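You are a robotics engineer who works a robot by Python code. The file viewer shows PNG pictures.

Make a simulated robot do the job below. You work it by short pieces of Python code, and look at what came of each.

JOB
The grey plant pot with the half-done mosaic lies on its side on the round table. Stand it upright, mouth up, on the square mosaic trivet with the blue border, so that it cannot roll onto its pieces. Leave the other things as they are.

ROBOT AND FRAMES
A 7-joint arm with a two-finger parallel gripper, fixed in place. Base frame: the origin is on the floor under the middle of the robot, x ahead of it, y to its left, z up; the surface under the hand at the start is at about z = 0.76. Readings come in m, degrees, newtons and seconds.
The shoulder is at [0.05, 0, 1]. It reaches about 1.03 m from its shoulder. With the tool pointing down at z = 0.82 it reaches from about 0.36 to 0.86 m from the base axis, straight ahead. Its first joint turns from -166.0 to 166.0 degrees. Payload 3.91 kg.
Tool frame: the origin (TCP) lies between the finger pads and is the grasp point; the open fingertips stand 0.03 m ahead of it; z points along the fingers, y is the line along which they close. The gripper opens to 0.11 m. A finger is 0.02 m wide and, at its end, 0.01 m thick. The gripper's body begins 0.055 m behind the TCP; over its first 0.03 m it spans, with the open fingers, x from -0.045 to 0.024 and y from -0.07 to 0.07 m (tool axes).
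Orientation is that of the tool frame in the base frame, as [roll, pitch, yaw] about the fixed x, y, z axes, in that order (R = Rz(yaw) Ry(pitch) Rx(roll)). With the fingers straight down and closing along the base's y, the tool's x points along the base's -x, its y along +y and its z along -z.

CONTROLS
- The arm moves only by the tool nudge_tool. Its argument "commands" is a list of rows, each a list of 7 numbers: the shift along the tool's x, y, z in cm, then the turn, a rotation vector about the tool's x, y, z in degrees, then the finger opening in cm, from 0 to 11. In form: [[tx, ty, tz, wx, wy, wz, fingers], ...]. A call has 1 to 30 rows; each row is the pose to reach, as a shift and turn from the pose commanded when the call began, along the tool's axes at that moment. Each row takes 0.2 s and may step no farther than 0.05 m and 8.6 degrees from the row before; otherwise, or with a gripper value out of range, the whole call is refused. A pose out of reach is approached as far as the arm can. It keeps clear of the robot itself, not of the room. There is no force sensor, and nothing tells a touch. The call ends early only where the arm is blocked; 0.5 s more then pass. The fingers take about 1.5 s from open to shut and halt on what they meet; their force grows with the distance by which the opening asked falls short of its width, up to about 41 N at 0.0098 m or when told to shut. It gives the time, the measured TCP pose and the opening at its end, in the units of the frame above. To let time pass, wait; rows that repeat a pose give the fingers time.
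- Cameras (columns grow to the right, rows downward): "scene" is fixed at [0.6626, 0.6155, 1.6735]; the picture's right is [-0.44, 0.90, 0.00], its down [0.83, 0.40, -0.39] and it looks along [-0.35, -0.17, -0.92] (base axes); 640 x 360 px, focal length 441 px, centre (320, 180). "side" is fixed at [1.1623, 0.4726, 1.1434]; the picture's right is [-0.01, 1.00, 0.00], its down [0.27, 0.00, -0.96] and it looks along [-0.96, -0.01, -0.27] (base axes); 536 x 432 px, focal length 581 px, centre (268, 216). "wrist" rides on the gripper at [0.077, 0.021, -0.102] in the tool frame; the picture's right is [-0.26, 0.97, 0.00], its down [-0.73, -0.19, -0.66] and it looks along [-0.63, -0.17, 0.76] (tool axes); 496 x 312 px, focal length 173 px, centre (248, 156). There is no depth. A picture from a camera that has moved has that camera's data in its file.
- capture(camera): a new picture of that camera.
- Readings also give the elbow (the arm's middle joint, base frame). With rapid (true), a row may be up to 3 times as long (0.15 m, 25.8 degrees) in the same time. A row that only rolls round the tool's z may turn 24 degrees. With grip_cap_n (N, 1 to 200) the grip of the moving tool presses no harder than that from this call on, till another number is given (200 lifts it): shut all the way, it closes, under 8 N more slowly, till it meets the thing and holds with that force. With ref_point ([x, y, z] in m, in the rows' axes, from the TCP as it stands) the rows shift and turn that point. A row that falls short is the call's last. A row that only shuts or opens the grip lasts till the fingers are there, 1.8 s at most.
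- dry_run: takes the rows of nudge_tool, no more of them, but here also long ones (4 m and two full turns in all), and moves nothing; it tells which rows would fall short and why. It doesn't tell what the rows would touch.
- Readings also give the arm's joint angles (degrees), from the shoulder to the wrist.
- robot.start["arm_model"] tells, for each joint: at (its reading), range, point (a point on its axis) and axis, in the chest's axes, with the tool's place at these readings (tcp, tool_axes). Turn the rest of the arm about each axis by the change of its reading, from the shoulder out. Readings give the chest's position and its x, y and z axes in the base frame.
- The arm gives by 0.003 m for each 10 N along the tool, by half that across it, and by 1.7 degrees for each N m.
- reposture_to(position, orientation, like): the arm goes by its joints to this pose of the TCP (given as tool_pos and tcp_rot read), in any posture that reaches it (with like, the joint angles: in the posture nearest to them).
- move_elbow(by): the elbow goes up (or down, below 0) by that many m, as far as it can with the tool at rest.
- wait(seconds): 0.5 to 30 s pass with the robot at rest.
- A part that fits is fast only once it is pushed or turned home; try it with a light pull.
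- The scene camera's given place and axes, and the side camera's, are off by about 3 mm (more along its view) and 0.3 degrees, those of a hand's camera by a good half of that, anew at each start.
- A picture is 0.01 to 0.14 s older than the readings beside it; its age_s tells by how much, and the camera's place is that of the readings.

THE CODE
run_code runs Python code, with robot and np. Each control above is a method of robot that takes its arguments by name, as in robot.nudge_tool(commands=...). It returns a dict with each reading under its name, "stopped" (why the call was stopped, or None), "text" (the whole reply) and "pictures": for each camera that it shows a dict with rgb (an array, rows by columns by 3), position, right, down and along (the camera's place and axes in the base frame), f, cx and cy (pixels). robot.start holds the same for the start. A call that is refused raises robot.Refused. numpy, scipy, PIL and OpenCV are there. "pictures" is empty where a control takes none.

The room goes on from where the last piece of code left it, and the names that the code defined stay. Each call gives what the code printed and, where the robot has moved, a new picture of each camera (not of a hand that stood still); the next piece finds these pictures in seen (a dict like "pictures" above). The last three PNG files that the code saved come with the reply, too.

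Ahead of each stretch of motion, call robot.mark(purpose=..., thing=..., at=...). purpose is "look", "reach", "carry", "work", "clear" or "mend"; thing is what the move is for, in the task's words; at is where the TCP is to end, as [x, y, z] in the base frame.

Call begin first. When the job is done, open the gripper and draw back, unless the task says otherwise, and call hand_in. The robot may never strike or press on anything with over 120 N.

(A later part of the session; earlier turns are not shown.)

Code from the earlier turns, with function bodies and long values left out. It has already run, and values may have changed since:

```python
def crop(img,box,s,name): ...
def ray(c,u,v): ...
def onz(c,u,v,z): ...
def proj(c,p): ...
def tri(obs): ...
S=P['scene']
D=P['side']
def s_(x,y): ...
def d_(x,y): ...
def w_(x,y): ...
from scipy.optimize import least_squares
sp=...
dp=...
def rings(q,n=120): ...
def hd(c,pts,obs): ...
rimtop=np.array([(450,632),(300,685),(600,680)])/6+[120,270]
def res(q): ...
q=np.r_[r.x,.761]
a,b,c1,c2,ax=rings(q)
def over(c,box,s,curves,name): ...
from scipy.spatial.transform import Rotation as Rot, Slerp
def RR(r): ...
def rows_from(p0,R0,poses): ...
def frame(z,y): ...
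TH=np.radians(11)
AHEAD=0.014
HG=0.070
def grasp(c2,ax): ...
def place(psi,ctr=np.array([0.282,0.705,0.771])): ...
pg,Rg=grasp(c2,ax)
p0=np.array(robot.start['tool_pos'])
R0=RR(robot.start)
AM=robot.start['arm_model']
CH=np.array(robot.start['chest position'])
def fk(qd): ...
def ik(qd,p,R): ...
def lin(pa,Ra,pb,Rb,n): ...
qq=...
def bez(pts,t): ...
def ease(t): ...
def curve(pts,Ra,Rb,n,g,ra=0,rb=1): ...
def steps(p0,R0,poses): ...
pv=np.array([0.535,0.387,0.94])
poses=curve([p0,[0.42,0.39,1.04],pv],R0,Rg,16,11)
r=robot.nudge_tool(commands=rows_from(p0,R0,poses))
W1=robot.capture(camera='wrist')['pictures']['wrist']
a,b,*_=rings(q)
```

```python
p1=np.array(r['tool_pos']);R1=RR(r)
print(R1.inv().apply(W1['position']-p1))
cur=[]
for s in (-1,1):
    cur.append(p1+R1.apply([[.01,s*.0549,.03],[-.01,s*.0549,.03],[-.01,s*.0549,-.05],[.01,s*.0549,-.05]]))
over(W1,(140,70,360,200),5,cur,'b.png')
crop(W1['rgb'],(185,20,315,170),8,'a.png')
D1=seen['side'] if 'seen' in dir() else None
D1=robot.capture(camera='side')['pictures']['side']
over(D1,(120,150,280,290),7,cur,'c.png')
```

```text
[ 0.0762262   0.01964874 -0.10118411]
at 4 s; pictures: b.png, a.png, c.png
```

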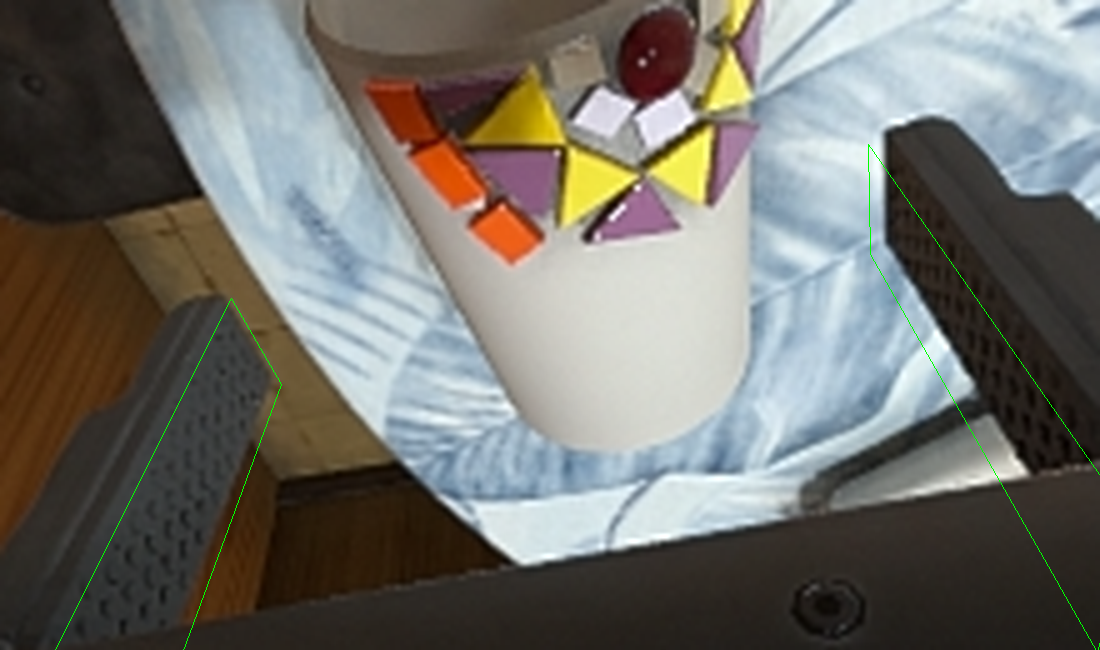

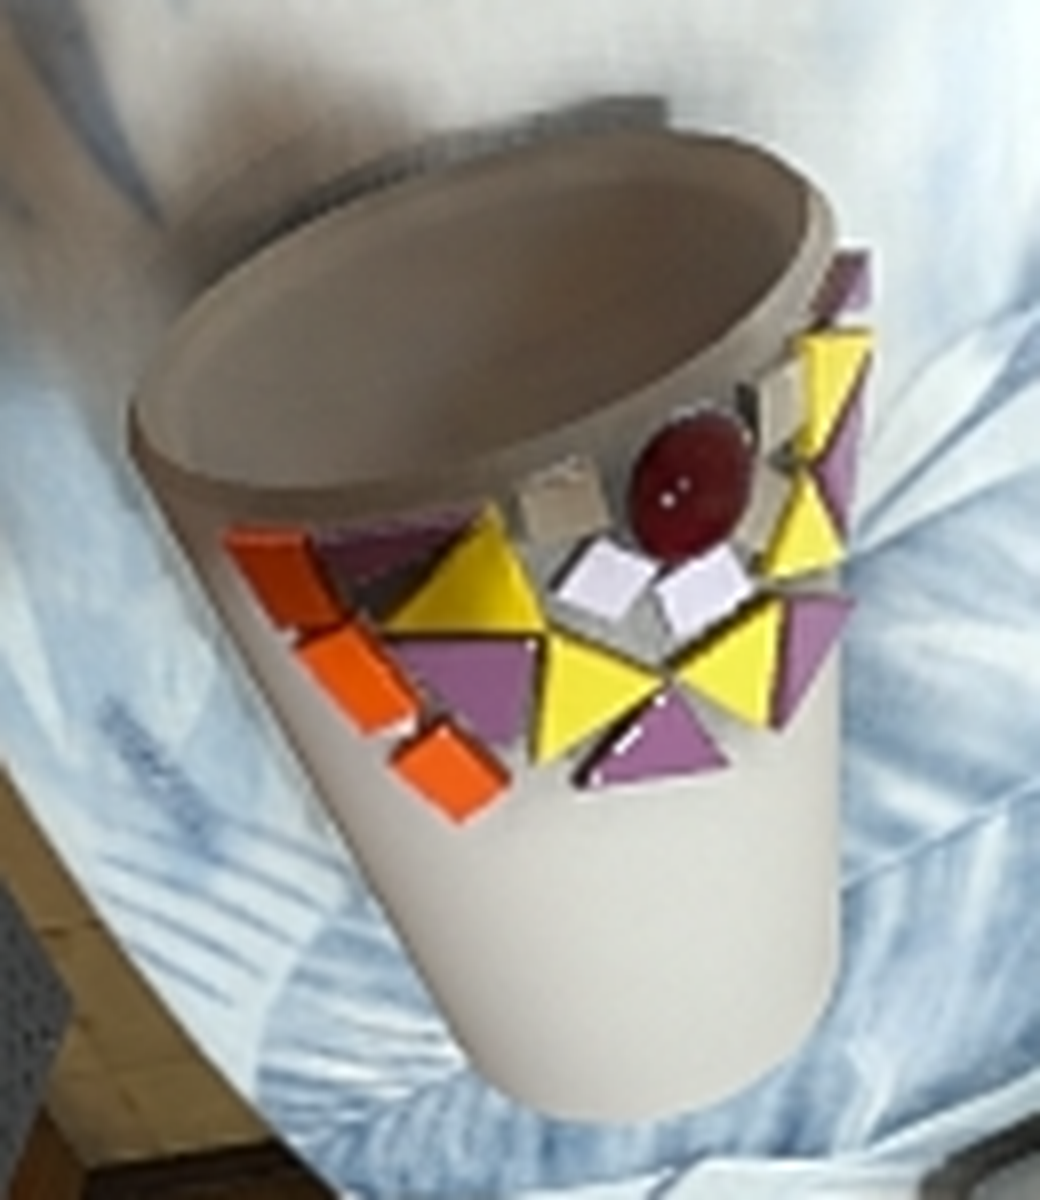

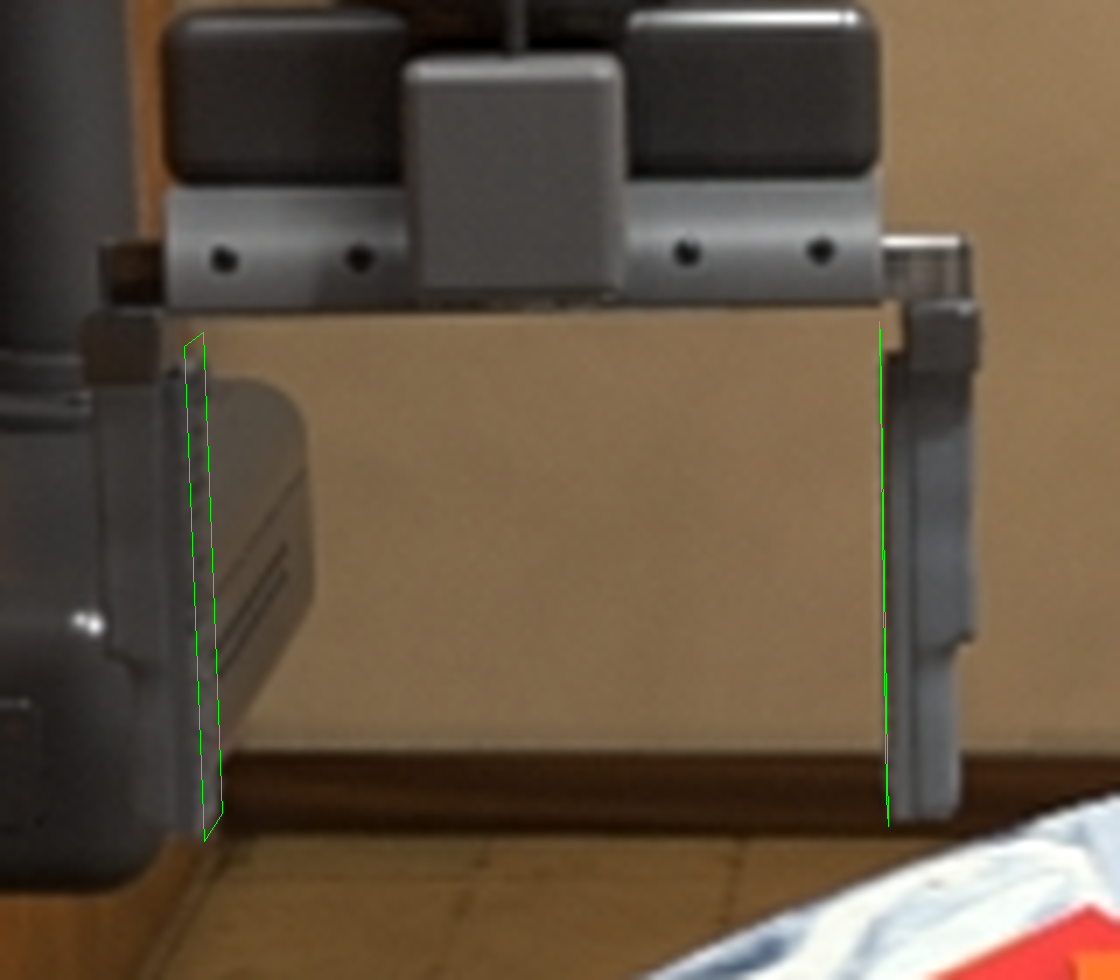

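```python
wp=np.array([(128,430),(170,335),(290,230),(450,160),(640,127),(750,145),(820,190),(838,700),(838,850),(834,980),(770,1070),(630,1122),(530,1108),(470,1055),(380,900),(290,730),(200,565)])/8+[185,20]
ft_obs=np.array([(222,296),(277,380),(886,133),(886,240)])/5+[140,70]
ft=p1+R1.apply([[.01,-.0549,.03],[-.01,-.0549,.03],[.01,.0549,.03],[-.01,.0549,.03]])
def adj(c,v):
    c=dict(c);c['position']=c['position']+v[:3];R=Rot.from_rotvec(v[3:6])
    for k in('right','down','along'):c[k]=R.apply(c[k])
    return c
dft_obs=np.array([(203,835),(892,822)])/7+[120,150]
dft=p1+R1.apply([[-.01,-.0549,.03],[-.01,.0549,.03]])
gem=[(170+653/8,200+348/8),(120+620/6,270+198/6),(185+690/8,20+485/8)]
def res2(x):
    q=x[:7];Sx=adj(S,x[7:13]);Dx=adj(D,x[13:19]);Wx=adj(W1,x[19:25]);g=x[25:28]
    a,b,*_=rings(q);p=np.vstack([a,b])
    pri=np.r_[x[7:10]/.003,x[10:13]/.005,x[13:16]/.003,x[16:19]/.005,x[19:22]/.002,x[22:25]/.004,(q[6]-.7605)/.001]
    return np.r_[hd(Sx,p,sp)/.7,hd(Dx,p,dp)/.7,hd(Dx,b,rimtop)/1.5,hd(Wx,p,wp)/.7,(proj(Wx,ft)-ft_obs).ravel()/.7,(proj(Dx,dft)-dft_obs).ravel()/.7,
       np.concatenate([proj(c,g)-o for c,o in zip((Sx,Dx,Wx),gem)])/.7,pri]
x0=np.r_[q,np.zeros(18),.529,.41,.861]
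f=least_squares(res2,x0,x_scale=.01);print(f.x.round(4),f.fun.round(1))
q=f.x[:7];a,b,c1,c2,ax=rings(q);print(c1,c2,ax,np.degrees(q[2]))
Sx=adj(S,f.x[7:13]);Dx=adj(D,f.x[13:19]);Wx=adj(W1,f.x[19:25])
over(Wx,(185,20,315,170),7,[a,b],'a.png')
pg,Rg=grasp(c2,ax);print(pg,Rg.as_euler('xyz',degrees=True))
# tile extents along the pot's axis
for nm,o in {'orange':[(170+415/8,200+445/8),(120+390/6,270+310/6),(185+460/8,20+822/8)],'purpleR':[(170+688/8,200+548/8),(120+735/6,270+392/6),(185+778/8,20+730/8)],'purpleM':[(170+570/8,200+540/8),(120+607/6,270+318/6),(185+730/8,20+765/8)]}.items():
    p,e=tri([(c,*u) for c,u in zip((Sx,Dx,Wx),o)]);h=(c2-p)@ax;print(nm,p.round(3),e,'h',h,'r',np.linalg.norm(p-c2+ax*h),Rg.inv().apply(p-pg).round(3))
```

```text
[ 5.185e-01  3.849e-01  6.260e-02  1.458e-01  5.180e-02  4.270e-02
  7.598e-01  0.000e+00  8.000e-04 -1.400e-03  3.100e-03 -5.000e-04
  2.000e-04 -2.100e-03 -3.000e-04 -1.400e-03  7.000e-04 -6.000e-04
  6.000e-04  3.000e-03 -1.100e-03 -2.600e-03  1.000e-03 -3.000e-03
 -2.000e-03  5.289e-01  4.109e-01  8.599e-01] [ 1.1  0.  -0.4  0.  -0.3 -0.6  0.7  0.6  0.2 -0.5 -0.2  0.1  0.4  0.1
  0.3  0.7  0.6  0.1  0.1  0.4 -0.   0.4 -0.3  0.6  0.3  0.2  0.4  0.8
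 -0.7 -0.  -0.5 -1.   0.8  0.9  0.4 -1.1 -1.1  0.5  0.5  0.1 -0.6 -0.7
 -0.1 -0.1  0.5 -0.3 -0.6  1.2 -1.2  0.4  0.  -0.9 -0.7 -0.7  1.4  0.3
  0.  -0.2 -0.3 -0.1 -0.4 -0.3  0.2  0.4  0.   0.   0.3 -0.5  0.6 -0.1
  0.  -0.7 -0.1 -0.5  0.1 -0.1  0.1  1.5 -0.6 -1.3  0.2 -0.7 -0.5 -0.7]
[0.5184757  0.3849175  0.81154201] [0.66373498 0.39402947 0.8024187 ] [ 0.99608331  0.06248327 -0.06256105] 3.58940171793093
[0.59220636 0.38954255 0.82068095] [-180.            7.41317325 -176.41059828]
orange [0.574 0.372 0.858] [array([-0. ,  0.2]), array([-0.4, -0.3]), array([ 0.2, -0.3])] h 0.09458740039638096 r 0.05209258153829876 [ 0.015 -0.016 -0.039]
purpleR [0.571 0.432 0.843] [array([-4.5,  1.7]), array([-3.8, -2.1]), array([ 7.8, -6.7])] h 0.09228106383357061 r 0.05546746309741907 [ 0.015  0.043 -0.024]
purpleM [0.575 0.414 0.856] [array([-0.4, -1. ]), array([0.7, 1.1]), array([0.6, 0.7])] h 0.09013579846137 r 0.05385220084707301 [ 0.011  0.025 -0.037]
at 4 s; pictures: a.png
```

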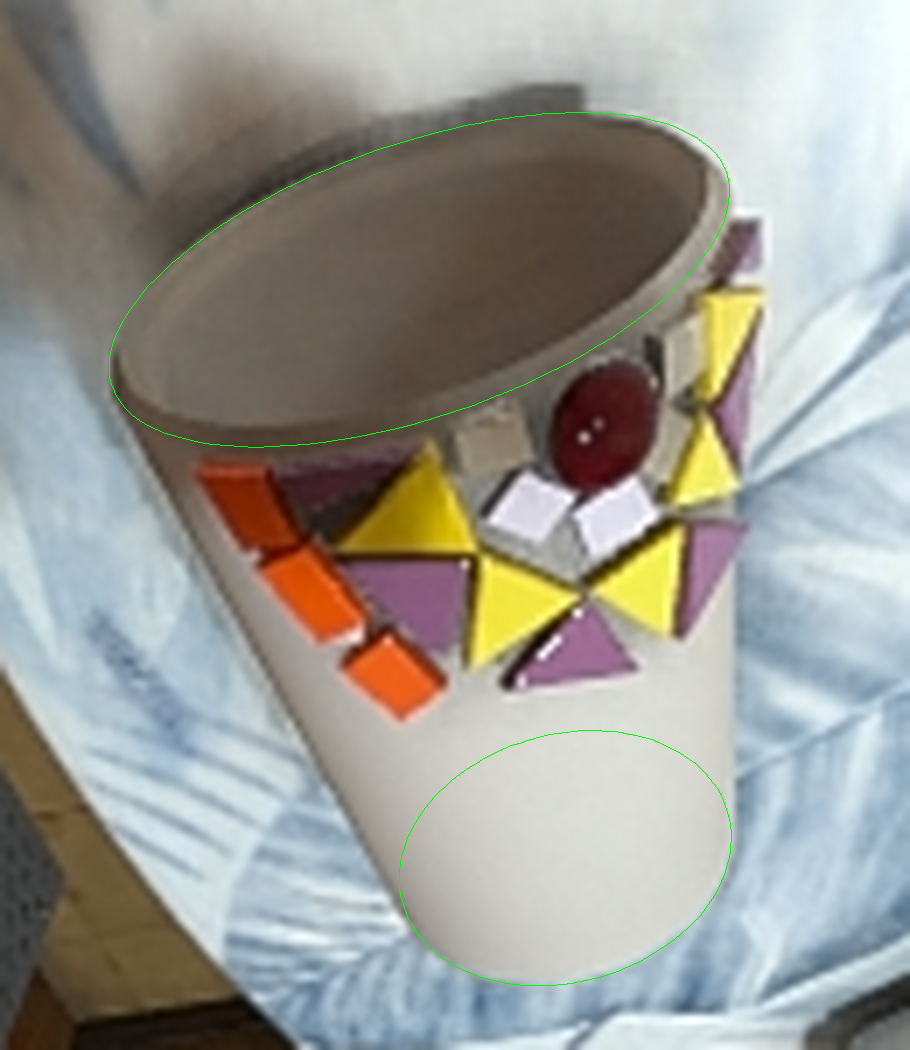

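```python
HG=0.066
pg,Rg=grasp(c2,ax);zt=Rg.apply([0,0,1])
poses=curve([p1,pg-zt*0.115,pg-zt*0.08,pg],R1,Rg,11,11,0,0.5)
print(steps(p1,R1,poses))
for p,R,g in poses: print(Rg.inv().apply(p-pg).round(3))
robot.mark(purpose='reach',thing='grey plant pot',at=[float(v) for v in pg])
r=robot.nudge_tool(commands=rows_from(p1,R1,poses));print(r['text']);print(pg)
D2=robot.capture(camera='side')['pictures']['side'];W2=robot.capture(camera='wrist')['pictures']['wrist']
crop(D2['rgb'],(110,230,300,432),5,'a.png');crop(W2['rgb'],(90,20,420,240),3,'b.png')
```

```text
(np.float64(0.02165214721050273), np.float64(0.102369871472487))
[ 0.044 -0.001 -0.125]
[ 0.036 -0.001 -0.123]
[ 0.026 -0.001 -0.118]
[ 0.016 -0.    -0.11 ]
[ 0.009 -0.    -0.097]
[ 0.004 -0.    -0.08 ]
[ 0.001 -0.    -0.059]
[ 0.    -0.    -0.038]
[ 0.    -0.    -0.018]
[ 0.    -0.    -0.005]
[0. 0. 0.]
t: 6.1
tool_pos: [0.5967, 0.3887, 0.8209]
tcp_rot: [-179.7, 7.4, -176.8]
opening: 0.1098
joint angles: [-43.2, 46.0, -9.6, 87.0, 3.9, 41.4, 30.8]
elbow: [0.2966, 0.2207, 1.2645]
joints allow a turn about the tool's z of: [180.0, -240.0]
chest position: [0.0001, -0.0005, 1.0002]
chest axes: [[1.0, 0.0, -0.0001], [0.0, 1.0, -0.0001], [0.0001, 0.0001, 1.0]]
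[0.59619069 0.38979248 0.82043071]
at 6 s; pictures: scene, wrist, side, a.png, b.png
```

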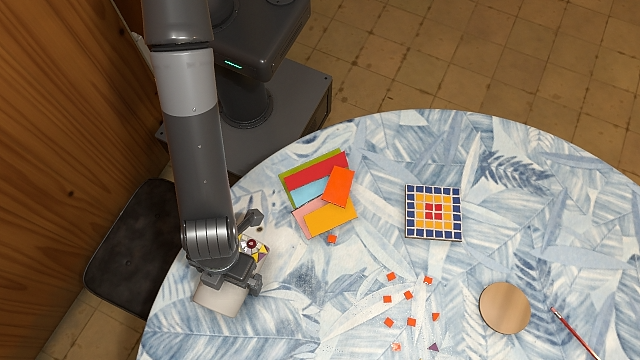

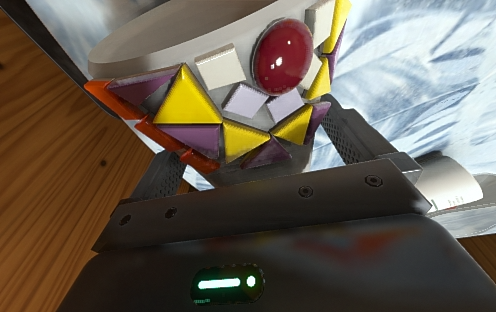

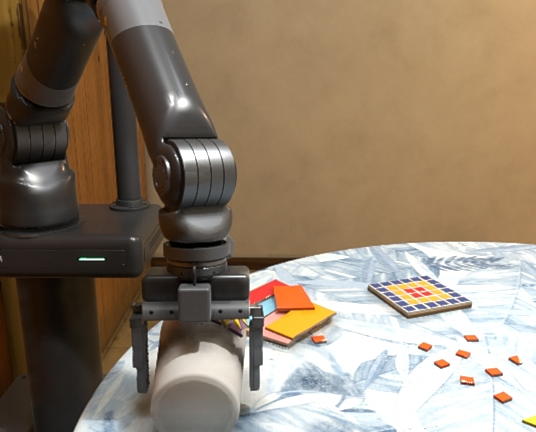

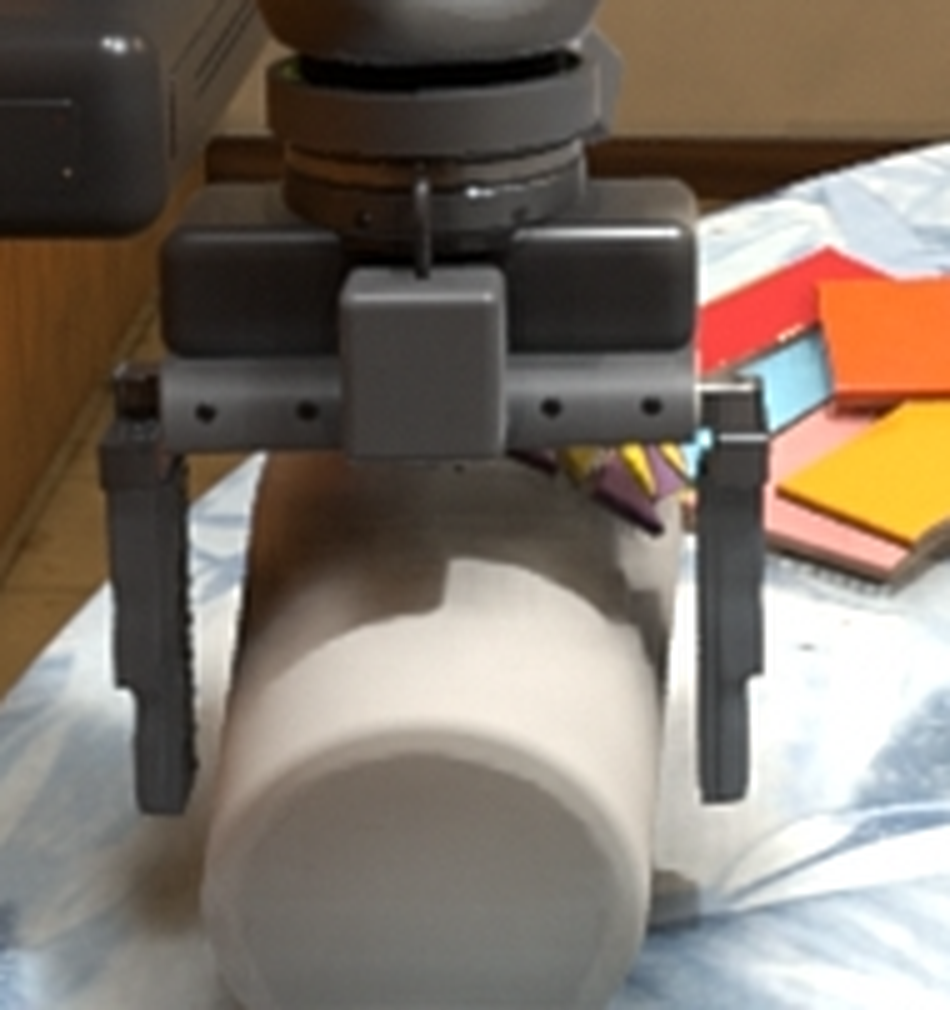

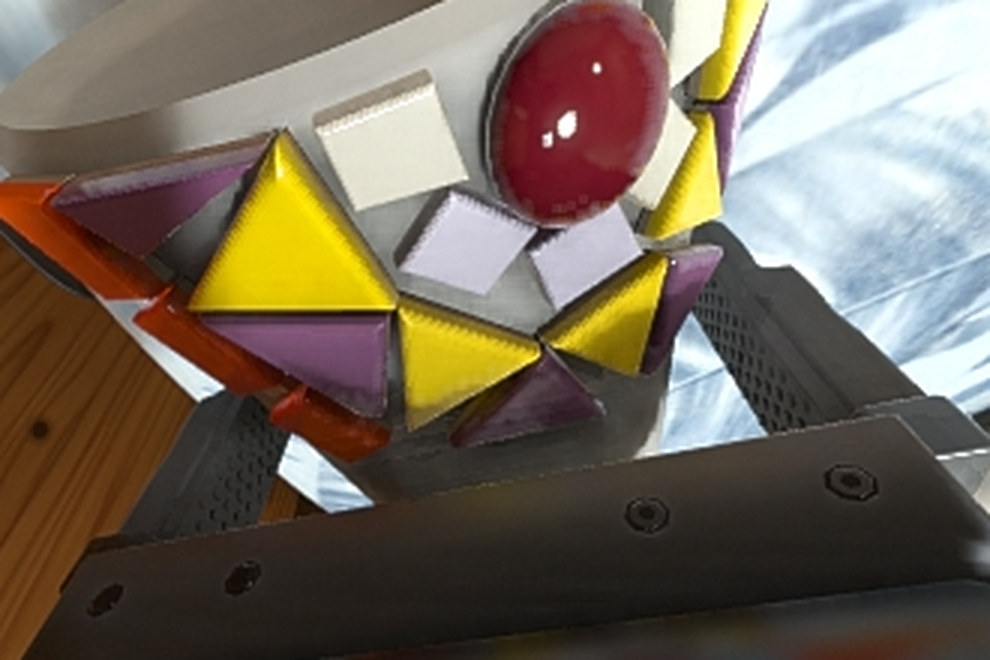

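```python
r=robot.nudge_tool(commands=[[0,0,0,0,0,0,8.0]]);print(r['text'])
D3=robot.capture(camera='side')['pictures']['side'];W3=robot.capture(camera='wrist')['pictures']['wrist']
crop(D3['rgb'],(110,230,300,432),5,'a.png');crop(W3['rgb'],(60,0,420,240),3,'b.png')
```

```text
t: 7.1
tool_pos: [0.5968, 0.3888, 0.8207]
tcp_rot: [-179.7, 7.4, -176.8]
opening: 0.0961
joint angles: [-43.2, 46.0, -9.6, 87.0, 3.9, 41.4, 30.8]
elbow: [0.2966, 0.2207, 1.2645]
joints allow a turn about the tool's z of: [180.0, -240.0]
chest position: [0.0001, -0.0005, 1.0002]
chest axes: [[1.0, 0.0, -0.0001], [0.0, 1.0, -0.0001], [0.0001, 0.0001, 1.0]]
at 7 s; pictures: scene, wrist, side, a.png, b.png
```

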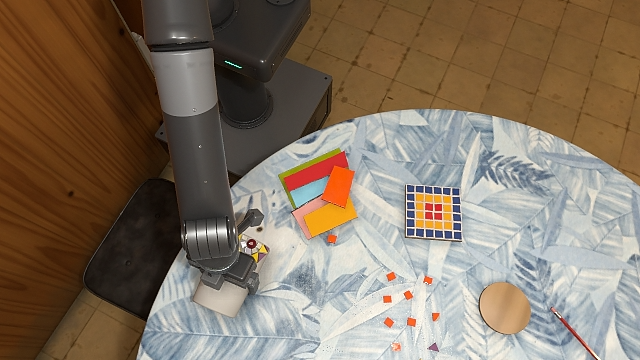

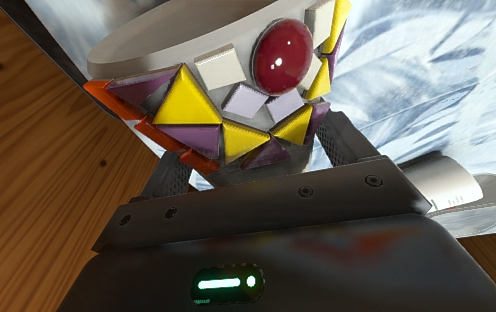

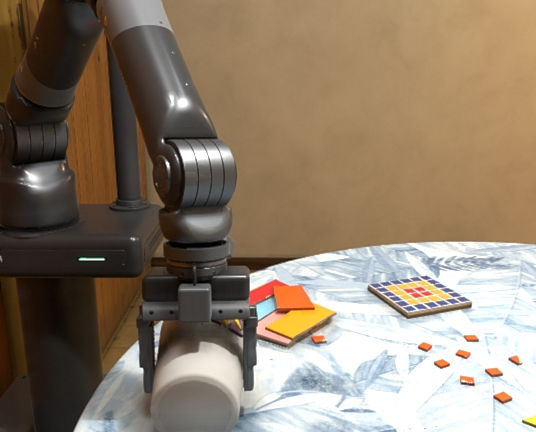

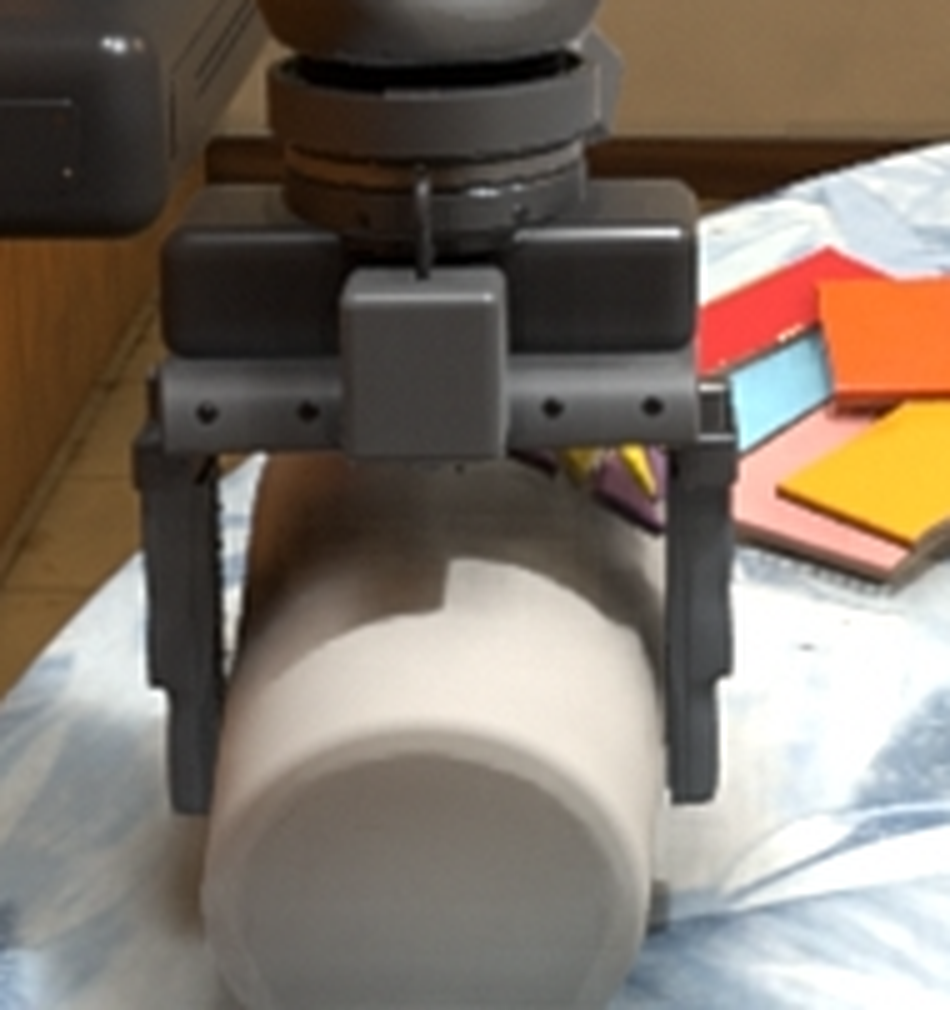

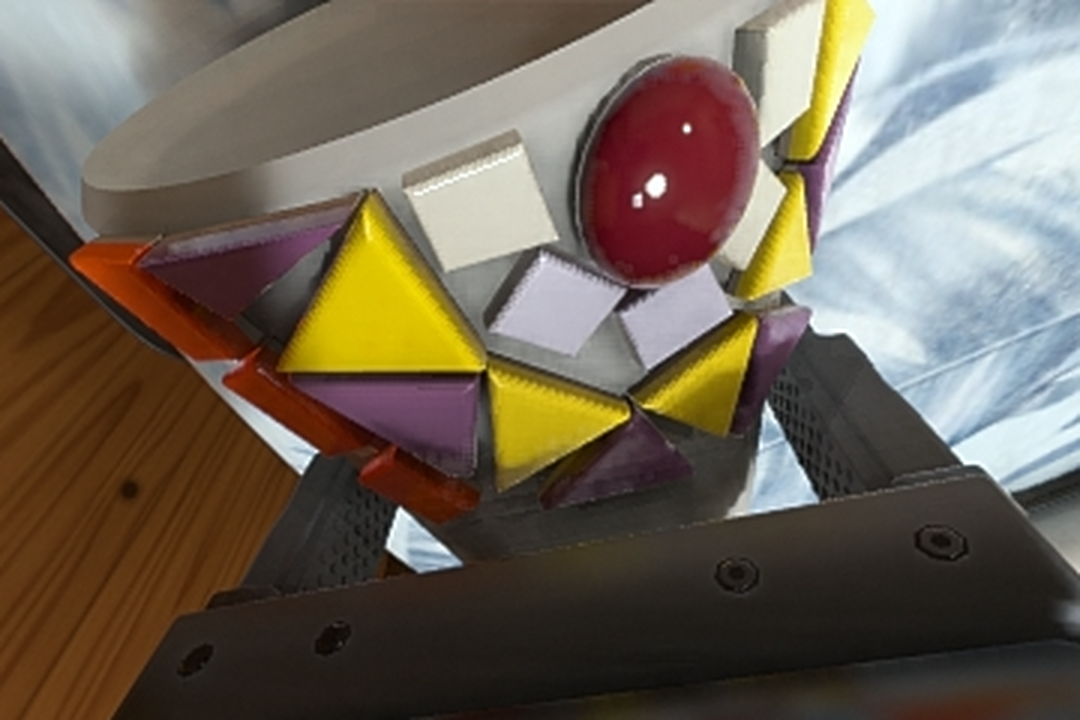

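```python
p2=np.array(r['tool_pos']);R2=RR(r)
base_t=R2.inv().apply(c2-p2);ax_t=R2.inv().apply(ax);ring_t=R2.inv().apply(np.vstack([a,b])-p2)
print(base_t,ax_t)
TC=np.array([0.2820,0.7048,0.7705])
def place2(base_t,ax_t,Rn):
    v=Rn.apply(ax_t);w=np.cross(v,[0,0,-1.]);Rp=Rot.from_rotvec(w/np.linalg.norm(w)*np.arcsin(np.linalg.norm(w)))*Rn
    return TC-Rp.apply(base_t),Rp
pp,Rp=place2(base_t,ax_t,place(135)[1]);print(pp,Rp.as_euler('xyz',degrees=True))
ph=pp+[0,0,0.03]
n=28;poses=[];s=Slerp([0,1],Rot.concatenate([R2,Rp]))
for t in np.linspace(0,1,n+1)[1:]:
    e=ease(t)
    poses.append((bez([p2,p2+[0,0,.17],ph+[0.03,-0.03,.11],ph],e),s(ease(np.clip((t-.14)/.8,0,1))),8.0))
print(steps(p2,R2,poses))
for p,R,g in poses: print(p.round(3),round((R.apply(ring_t)+p)[:,2].min(),3),end=' | ')
rows=rows_from(p2,R2,poses)
dr=robot.dry_run(commands=rows);print(dr['text'])
if 'every row is in reach' in dr['text']:
    robot.mark(purpose='carry',thing='grey plant pot',at=[float(v) for v in pp])
    r=robot.nudge_tool(commands=rows);print(r['text'])
    D4=robot.capture(camera='side')['pictures']['side'];W4=robot.capture(camera='wrist')['pictures']['wrist'];S4=robot.capture(camera='scene')['pictures']['scene']
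    p3=np.array(r['tool_pos']);R3=RR(r);rg=R3.apply(ring_t)+p3
    over(adj(D4,f.x[13:19]),(330,150,510,330),5,[rg[:120],rg[120:]],'a.png');over(adj(S4,f.x[7:13]),(370,150,510,280),7,[rg[:120],rg[120:]],'b.png');crop(W4['rgb'],(60,0,420,240),3,'c.png')
```

```text
[-0.06420892  0.00162507  0.02676598] [-0.98164817  0.00778076  0.1905422 ]
[0.29115407 0.69409753 0.83864327] [-177.6616366   -79.00630354  132.70456279]
(np.float64(0.03456614137813745), np.float64(6.776048785482081))
[0.597 0.389 0.822] 0.761 | [0.597 0.389 0.827] 0.766 | [0.596 0.389 0.835] 0.774 | [0.595 0.391 0.845] 0.784 | [0.592 0.393 0.857] 0.795 | [0.588 0.398 0.87 ] 0.807 | [0.581 0.405 0.884] 0.819 | [0.571 0.415 0.898] 0.83 | [0.558 0.427 0.911] 0.84 | [0.542 0.443 0.923] 0.849 | [0.524 0.462 0.933] 0.855 | [0.502 0.483 0.941] 0.86 | [0.479 0.506 0.947] 0.862 | [0.455 0.53  0.95 ] 0.863 | [0.431 0.555 0.95 ] 0.862 | [0.407 0.578 0.948] 0.859 | [0.384 0.601 0.943] 0.856 | [0.364 0.621 0.937] 0.851 | [0.346 0.639 0.929] 0.845 | [0.331 0.655 0.92 ] 0.839 | [0.319 0.667 0.91 ] 0.832 | [0.309 0.676 0.901] 0.826 | [0.302 0.683 0.892] 0.82 | [0.297 0.688 0.884] 0.814 | [0.294 0.691 0.878] 0.809 | [0.292 0.693 0.873] 0.805 | [0.291 0.694 0.87 ] 0.802 | [0.291 0.694 0.869] 0.8 | every row is in reach
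t: 12.9
tool_pos: [0.2897, 0.6928, 0.8682]
tcp_rot: [-180.0, -78.9, 135.0]
opening: 0.0961
joint angles: [-39.6, 61.5, 25.1, 80.7, 72.9, 60.5, 44.0]
elbow: [0.3394, 0.2591, 1.1694]
joints allow a turn about the tool's z of: [130.0, -290.0]
chest position: [0.0001, -0.0004, 1.0002]
chest axes: [[1.0, 0.0, -0.0001], [0.0, 1.0, -0.0003], [0.0001, 0.0003, 1.0]]
at 13 s; pictures: scene, wrist, side, a.png, b.png, c.png
```

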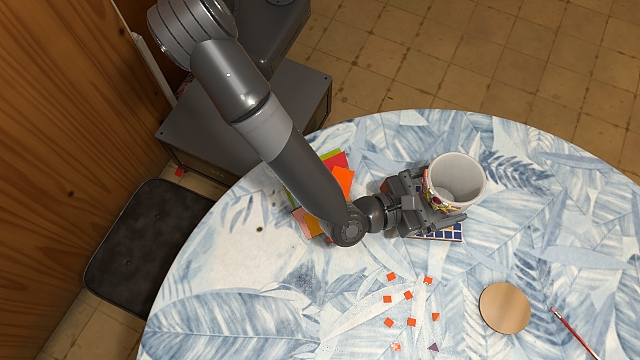

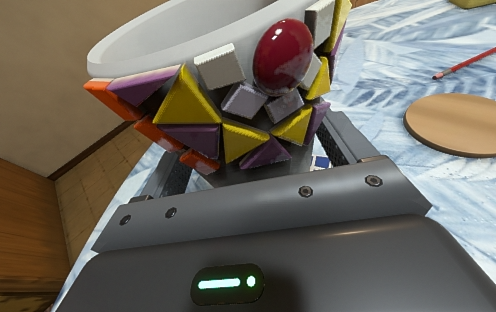

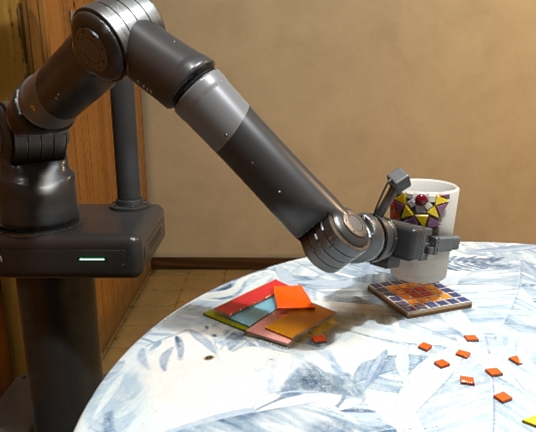

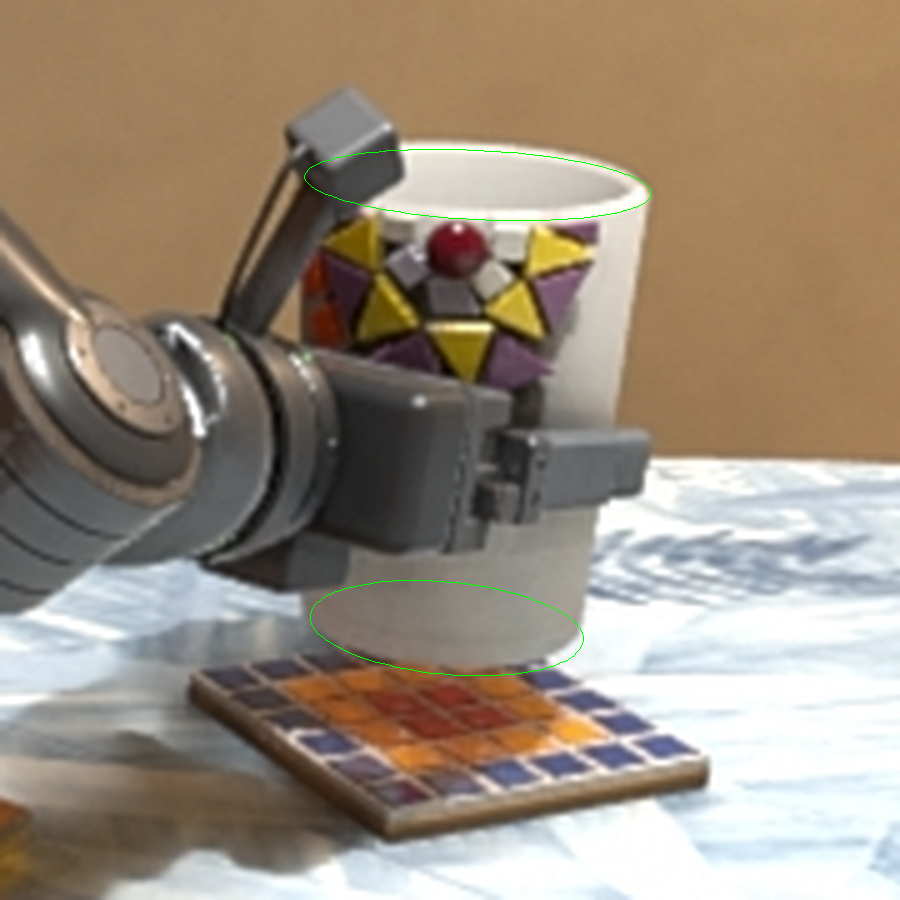

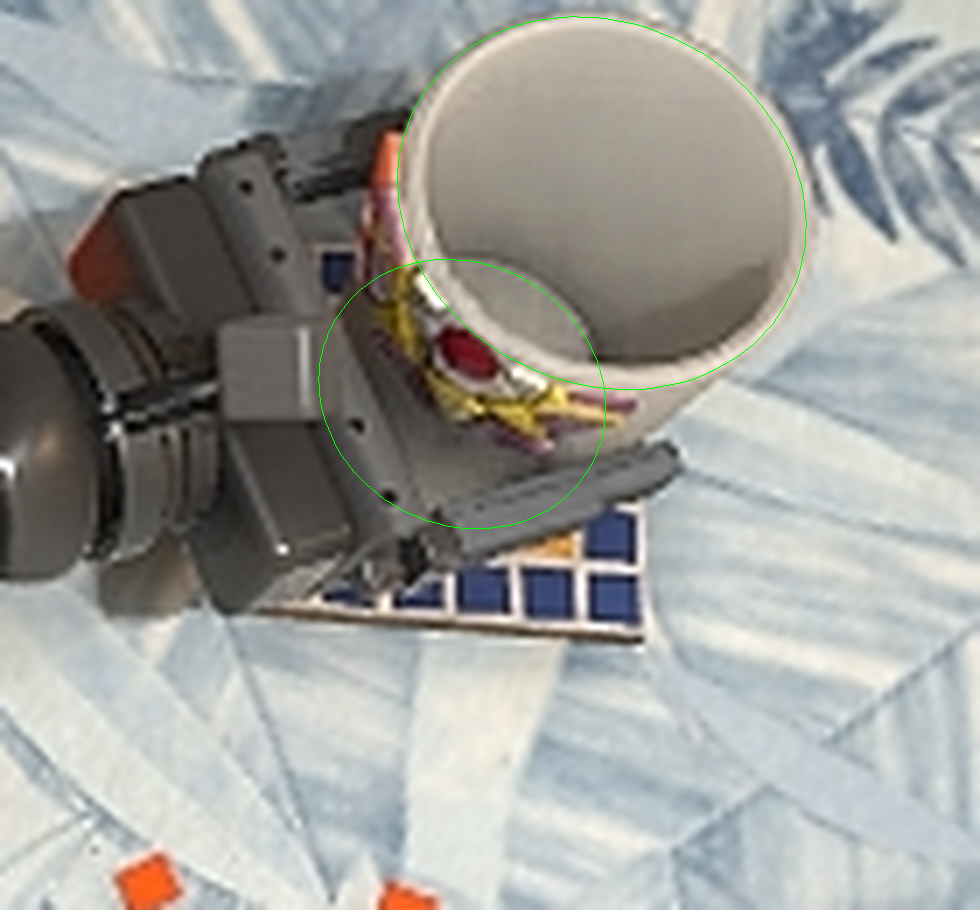

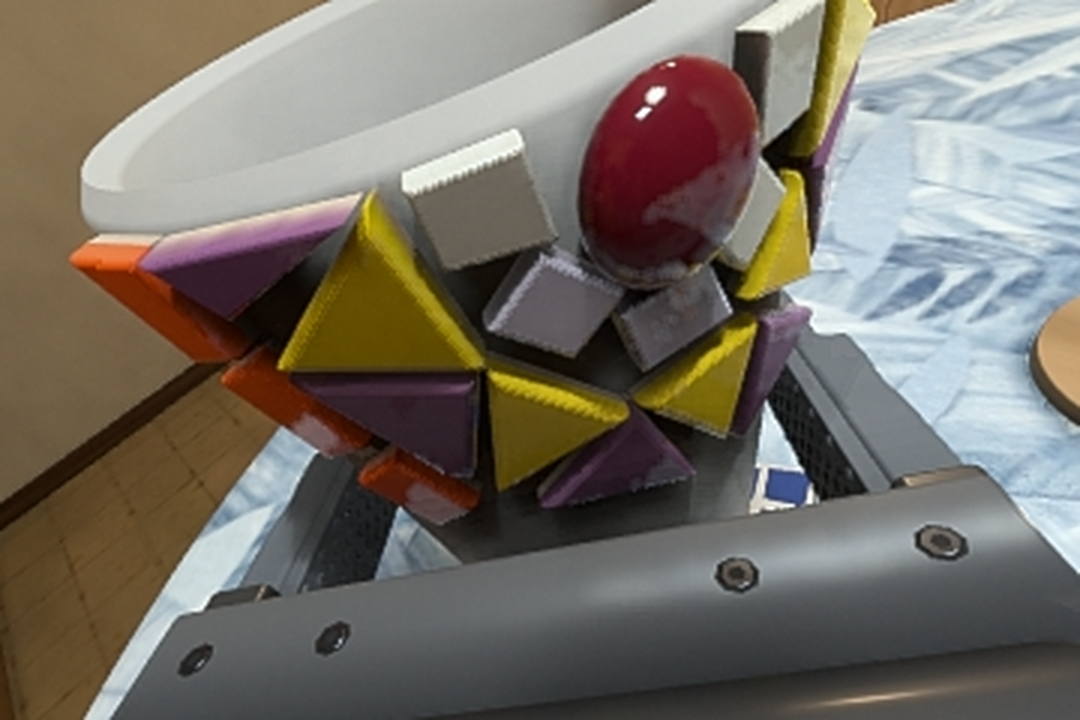

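```python
Sa=adj(S4,f.x[7:13]);Da=adj(D4,f.x[13:19])
def s2(x,y): return (Sa,370+x/8,160+y/8)
def d2(x,y): return (Da,350+x/6,260+y/6)
T=[tri([s2(511,414),d2(408,193)]),tri([s2(291,197),d2(110,150)]),tri([s2(722,222),d2(462,91)]),tri([s2(738,645),d2(729,248)]),tri([s2(289,614),d2(348,318)])]
for t in T: print(t)
crop(D4['rgb'],(375,165,485,320),7,'a.png');crop(S4['rgb'],(410,140,500,230),10,'b.png')
```

```text
(array([0.28238552, 0.70549742, 0.77100349]), [array([-0.6, -0.5]), array([1.1, 0.1])])
(array([0.24890791, 0.62969289, 0.76931035]), [array([-0.4, -0.3]), array([0.7, 0.1])])
(array([0.20443612, 0.73905211, 0.77029154]), [array([-0.5, -0.3]), array([0.7, 0.1])])
(array([0.31618341, 0.78112613, 0.7704365 ]), [array([-0.7, -0.5]), array([1.2, 0.1])])
(array([0.35972954, 0.67234647, 0.77005165]), [array([-0.6, -0.4]), array([1. , 0.1])])
at 13 s; pictures: a.png, b.png
```

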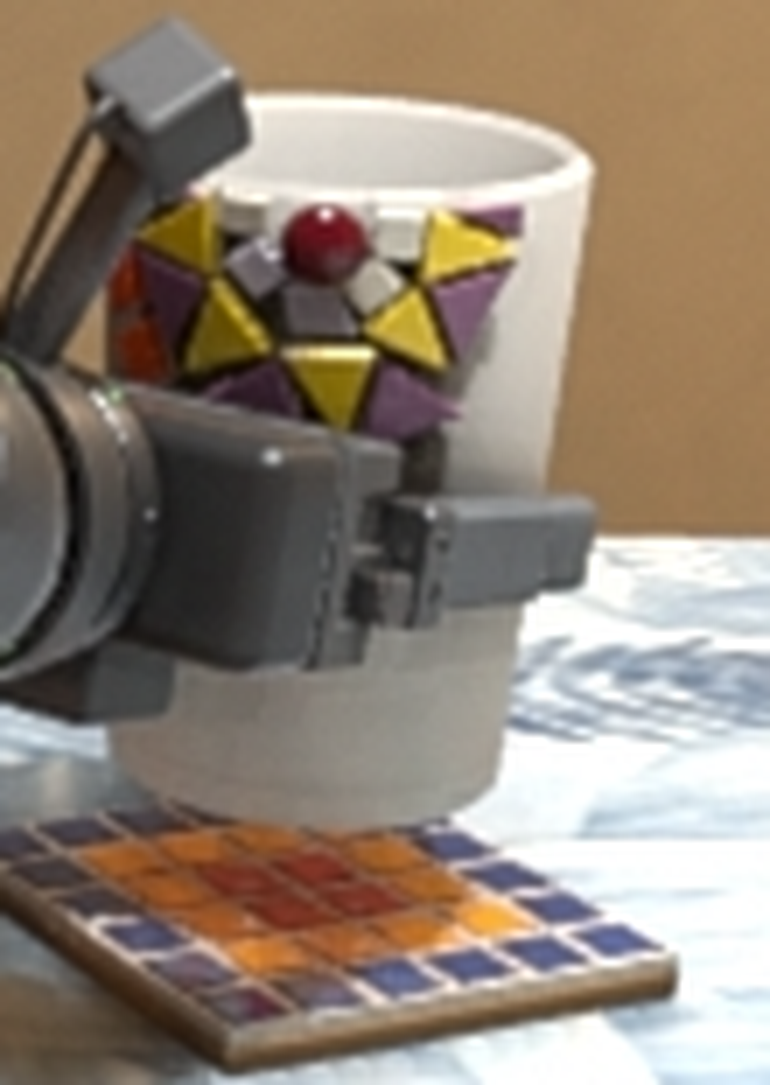

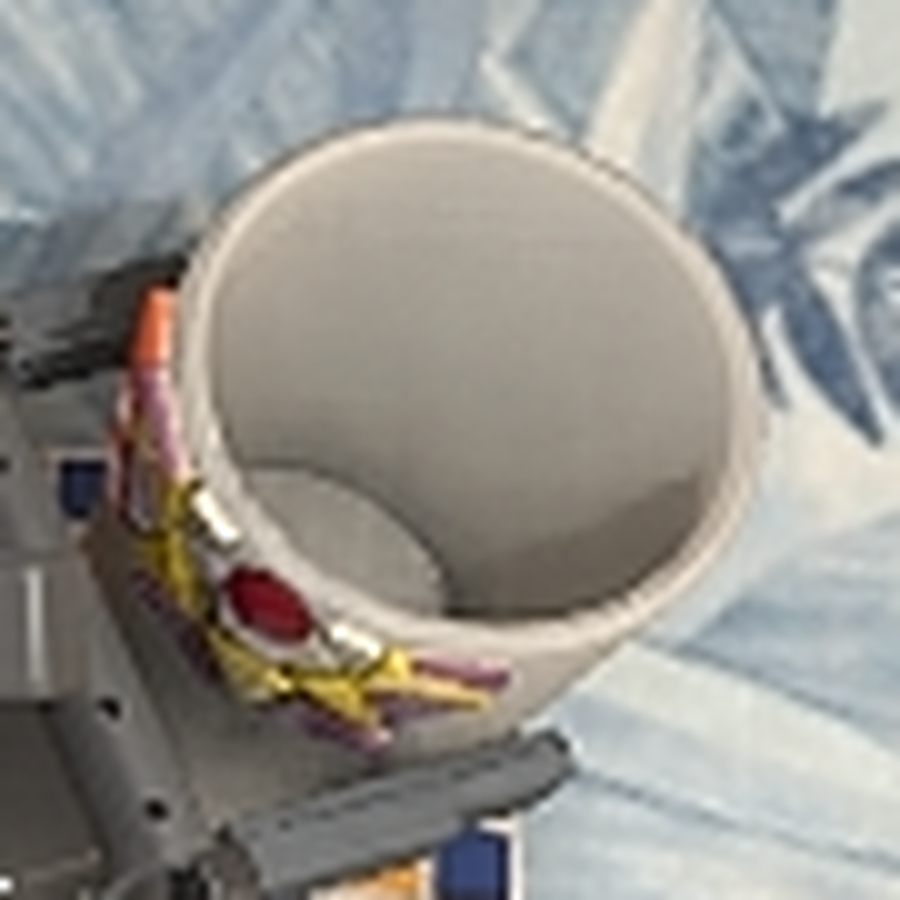

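```python
pd=p3+[0.0015,0.002,-0.0325]
poses=curve([p3,p3+[0.0015,0.002,-0.022],pd],R3,R3,7,8.0)
robot.mark(purpose='carry',thing='grey plant pot',at=[float(v) for v in pd])
r=robot.nudge_tool(commands=rows_from(p3,R3,poses));print(r['text']);print(pd)
D5=robot.capture(camera='side')['pictures']['side'];W5=robot.capture(camera='wrist')['pictures']['wrist']
crop(D5['rgb'],(355,180,485,325),7,'a.png');crop(W5['rgb'],(60,0,420,240),3,'c.png')
```

```text
t: 14.5
tool_pos: [0.2912, 0.6954, 0.8412]
tcp_rot: [-178.7, -79.1, 133.9]
opening: 0.0961
joint angles: [-39.8, 65.0, 25.0, 78.7, 72.5, 60.7, 42.8]
elbow: [0.3433, 0.2693, 1.1468]
joints allow a turn about the tool's z of: [130.0, -280.0]
chest position: [0.0, -0.0007, 1.0002]
chest axes: [[1.0, 0.0, 0.0], [0.0, 1.0, 0.0001], [0.0, -0.0001, 1.0]]
[0.2912 0.6948 0.8357]
at 15 s; pictures: scene, wrist, side, a.png, c.png
```

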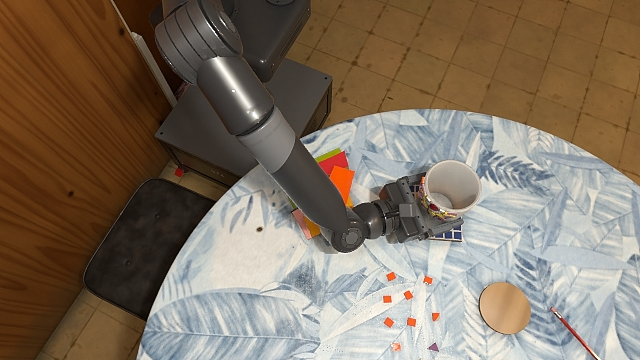

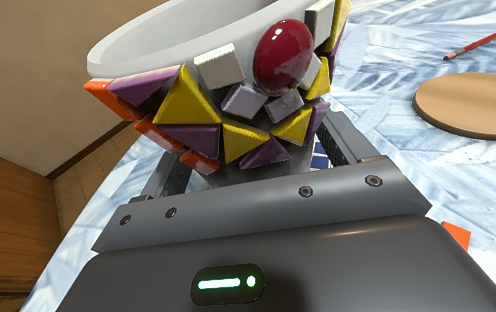

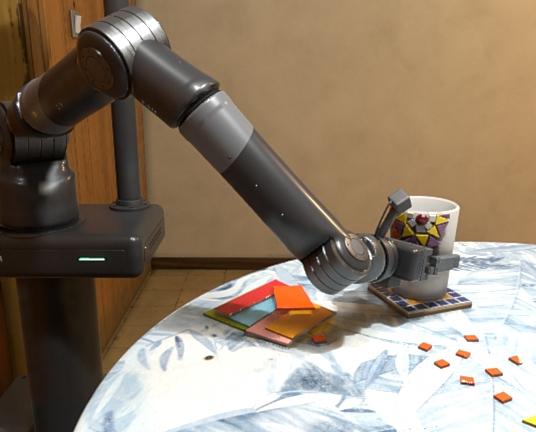

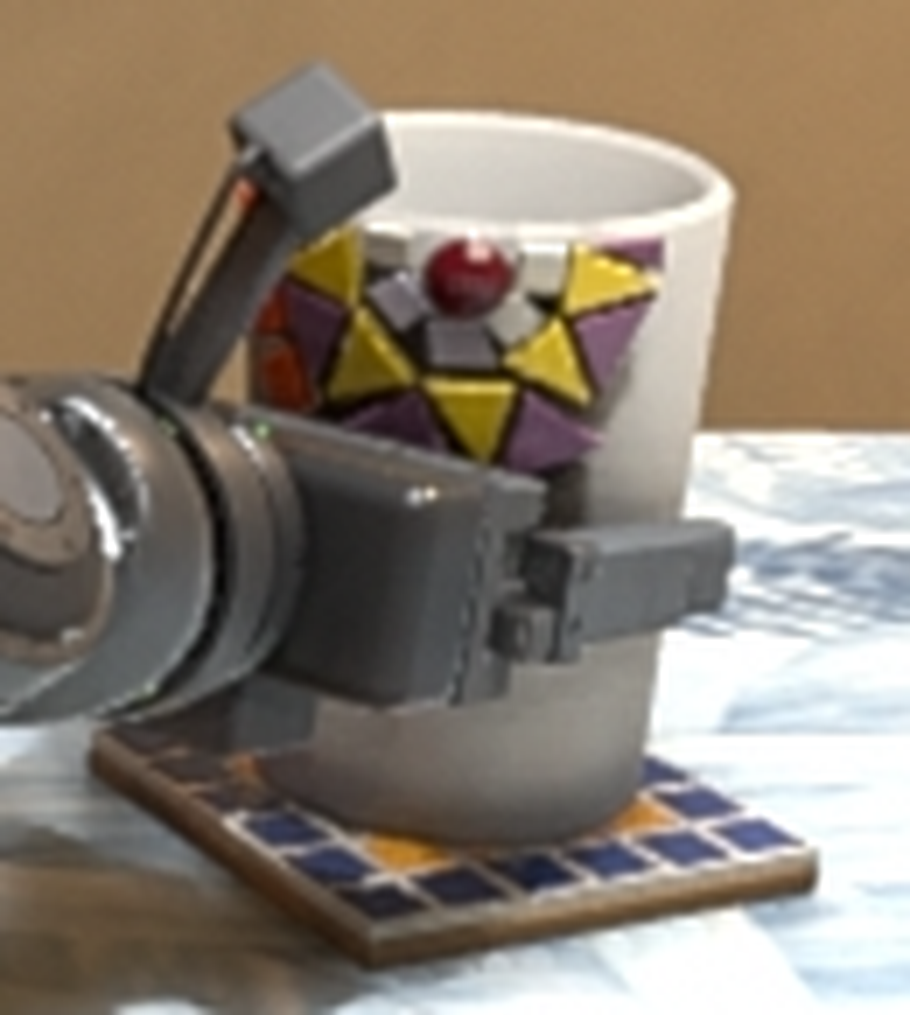

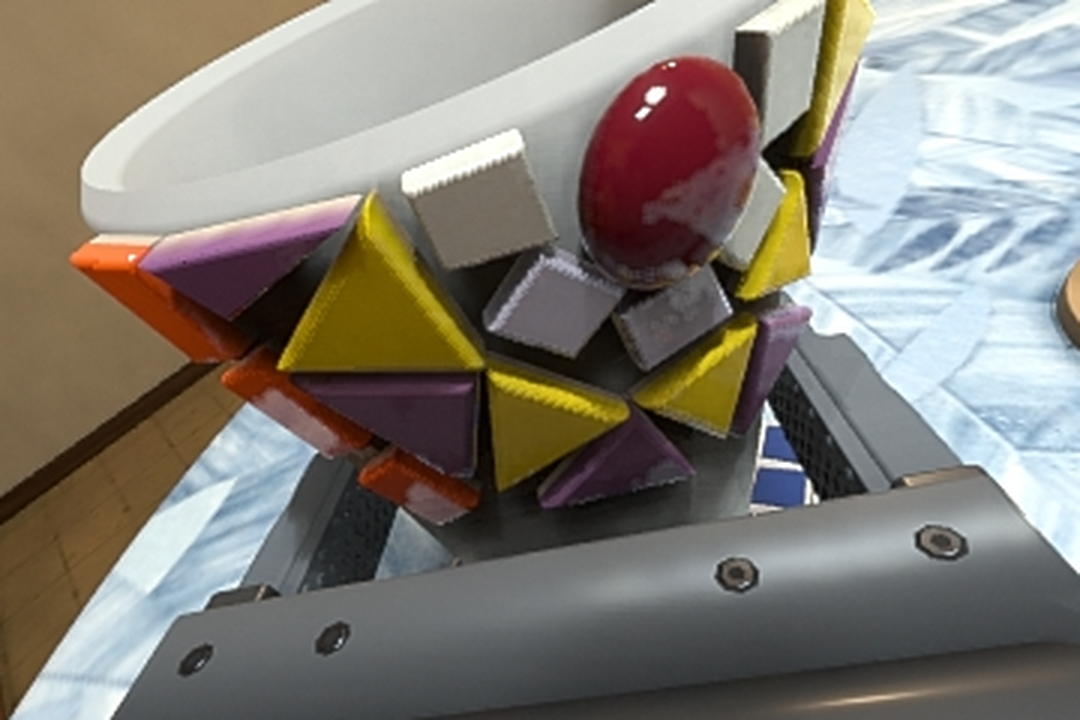

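```python
pr=pd+[0,0,0.0035];zt=R3.apply([0,0,1]);pe=pr-zt*0.15+[0,0,0.07]
poses=[(pr,R3,8.0),(pr,R3,11)]+curve([pr,pr-zt*0.10,pr-zt*0.14,pe],R3,R3,11,11)
for p,R,g in poses: print(R3.inv().apply(p-pr).round(3),end=' ')
rows=rows_from(pd,R3,poses);print(steps(pd,R3,poses))
dr=robot.dry_run(commands=rows);print(dr['text'])
robot.mark(purpose='clear',thing='grey plant pot',at=[float(v) for v in pe])
r=robot.nudge_tool(commands=rows[:2]);print(r['text'])
if r['opening']>0.107 and 'every row is in reach' in dr['text']:
    r=robot.nudge_tool(commands=rows_from(pr,R3,poses[2:]));print(r['text'])
D6=robot.capture(camera='side')['pictures']['side'];S6=robot.capture(camera='scene')['pictures']['scene']
crop(D6['rgb'],(355,180,485,325),7,'a.png');crop(S6['rgb'],(380,140,510,260),8,'b.png')
```

```text
[0. 0. 0.] [0. 0. 0.] [ 0.     0.    -0.006] [ 0.     0.    -0.023] [ 0.     0.    -0.047] [ 0.002  0.    -0.073] [ 0.005 -0.    -0.099] [ 0.013 -0.    -0.121] [ 0.024  0.    -0.138] [ 0.039 -0.    -0.15 ] [ 0.054  0.    -0.158] [ 0.065  0.    -0.162] [ 0.069 -0.    -0.163] (np.float64(0.02679594098218352), np.float64(0.0))
every row is in reach
t: 15.4
tool_pos: [0.2912, 0.6956, 0.8409]
tcp_rot: [-178.8, -79.3, 133.8]
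opening: 0.1098
joint angles: [-39.8, 65.0, 25.0, 78.7, 72.4, 60.7, 42.8]
elbow: [0.3433, 0.2693, 1.1468]
joints allow a turn about the tool's z of: [130.0, -280.0]
chest position: [0.0001, -0.0005, 1.0002]
chest axes: [[1.0, 0.0, -0.0001], [0.0, 1.0, -0.0001], [0.0001, 0.0001, 1.0]]
t: 18.1
tool_pos: [0.3954, 0.5928, 0.9378]
tcp_rot: [-178.8, -79.3, 133.8]
opening: 0.1098
joint angles: [-28.8, 53.5, 21.6, 83.4, 67.2, 72.9, 49.0]
elbow: [0.3578, 0.1829, 1.2226]
joints allow a turn about the tool's z of: [120.0, -290.0]
chest position: [0.0001, -0.0005, 1.0002]
chest axes: [[1.0, 0.0, -0.0001], [0.0, 1.0, -0.0001], [0.0001, 0.0001, 1.0]]
at 18 s; pictures: scene, wrist, side, a.png, b.png
```

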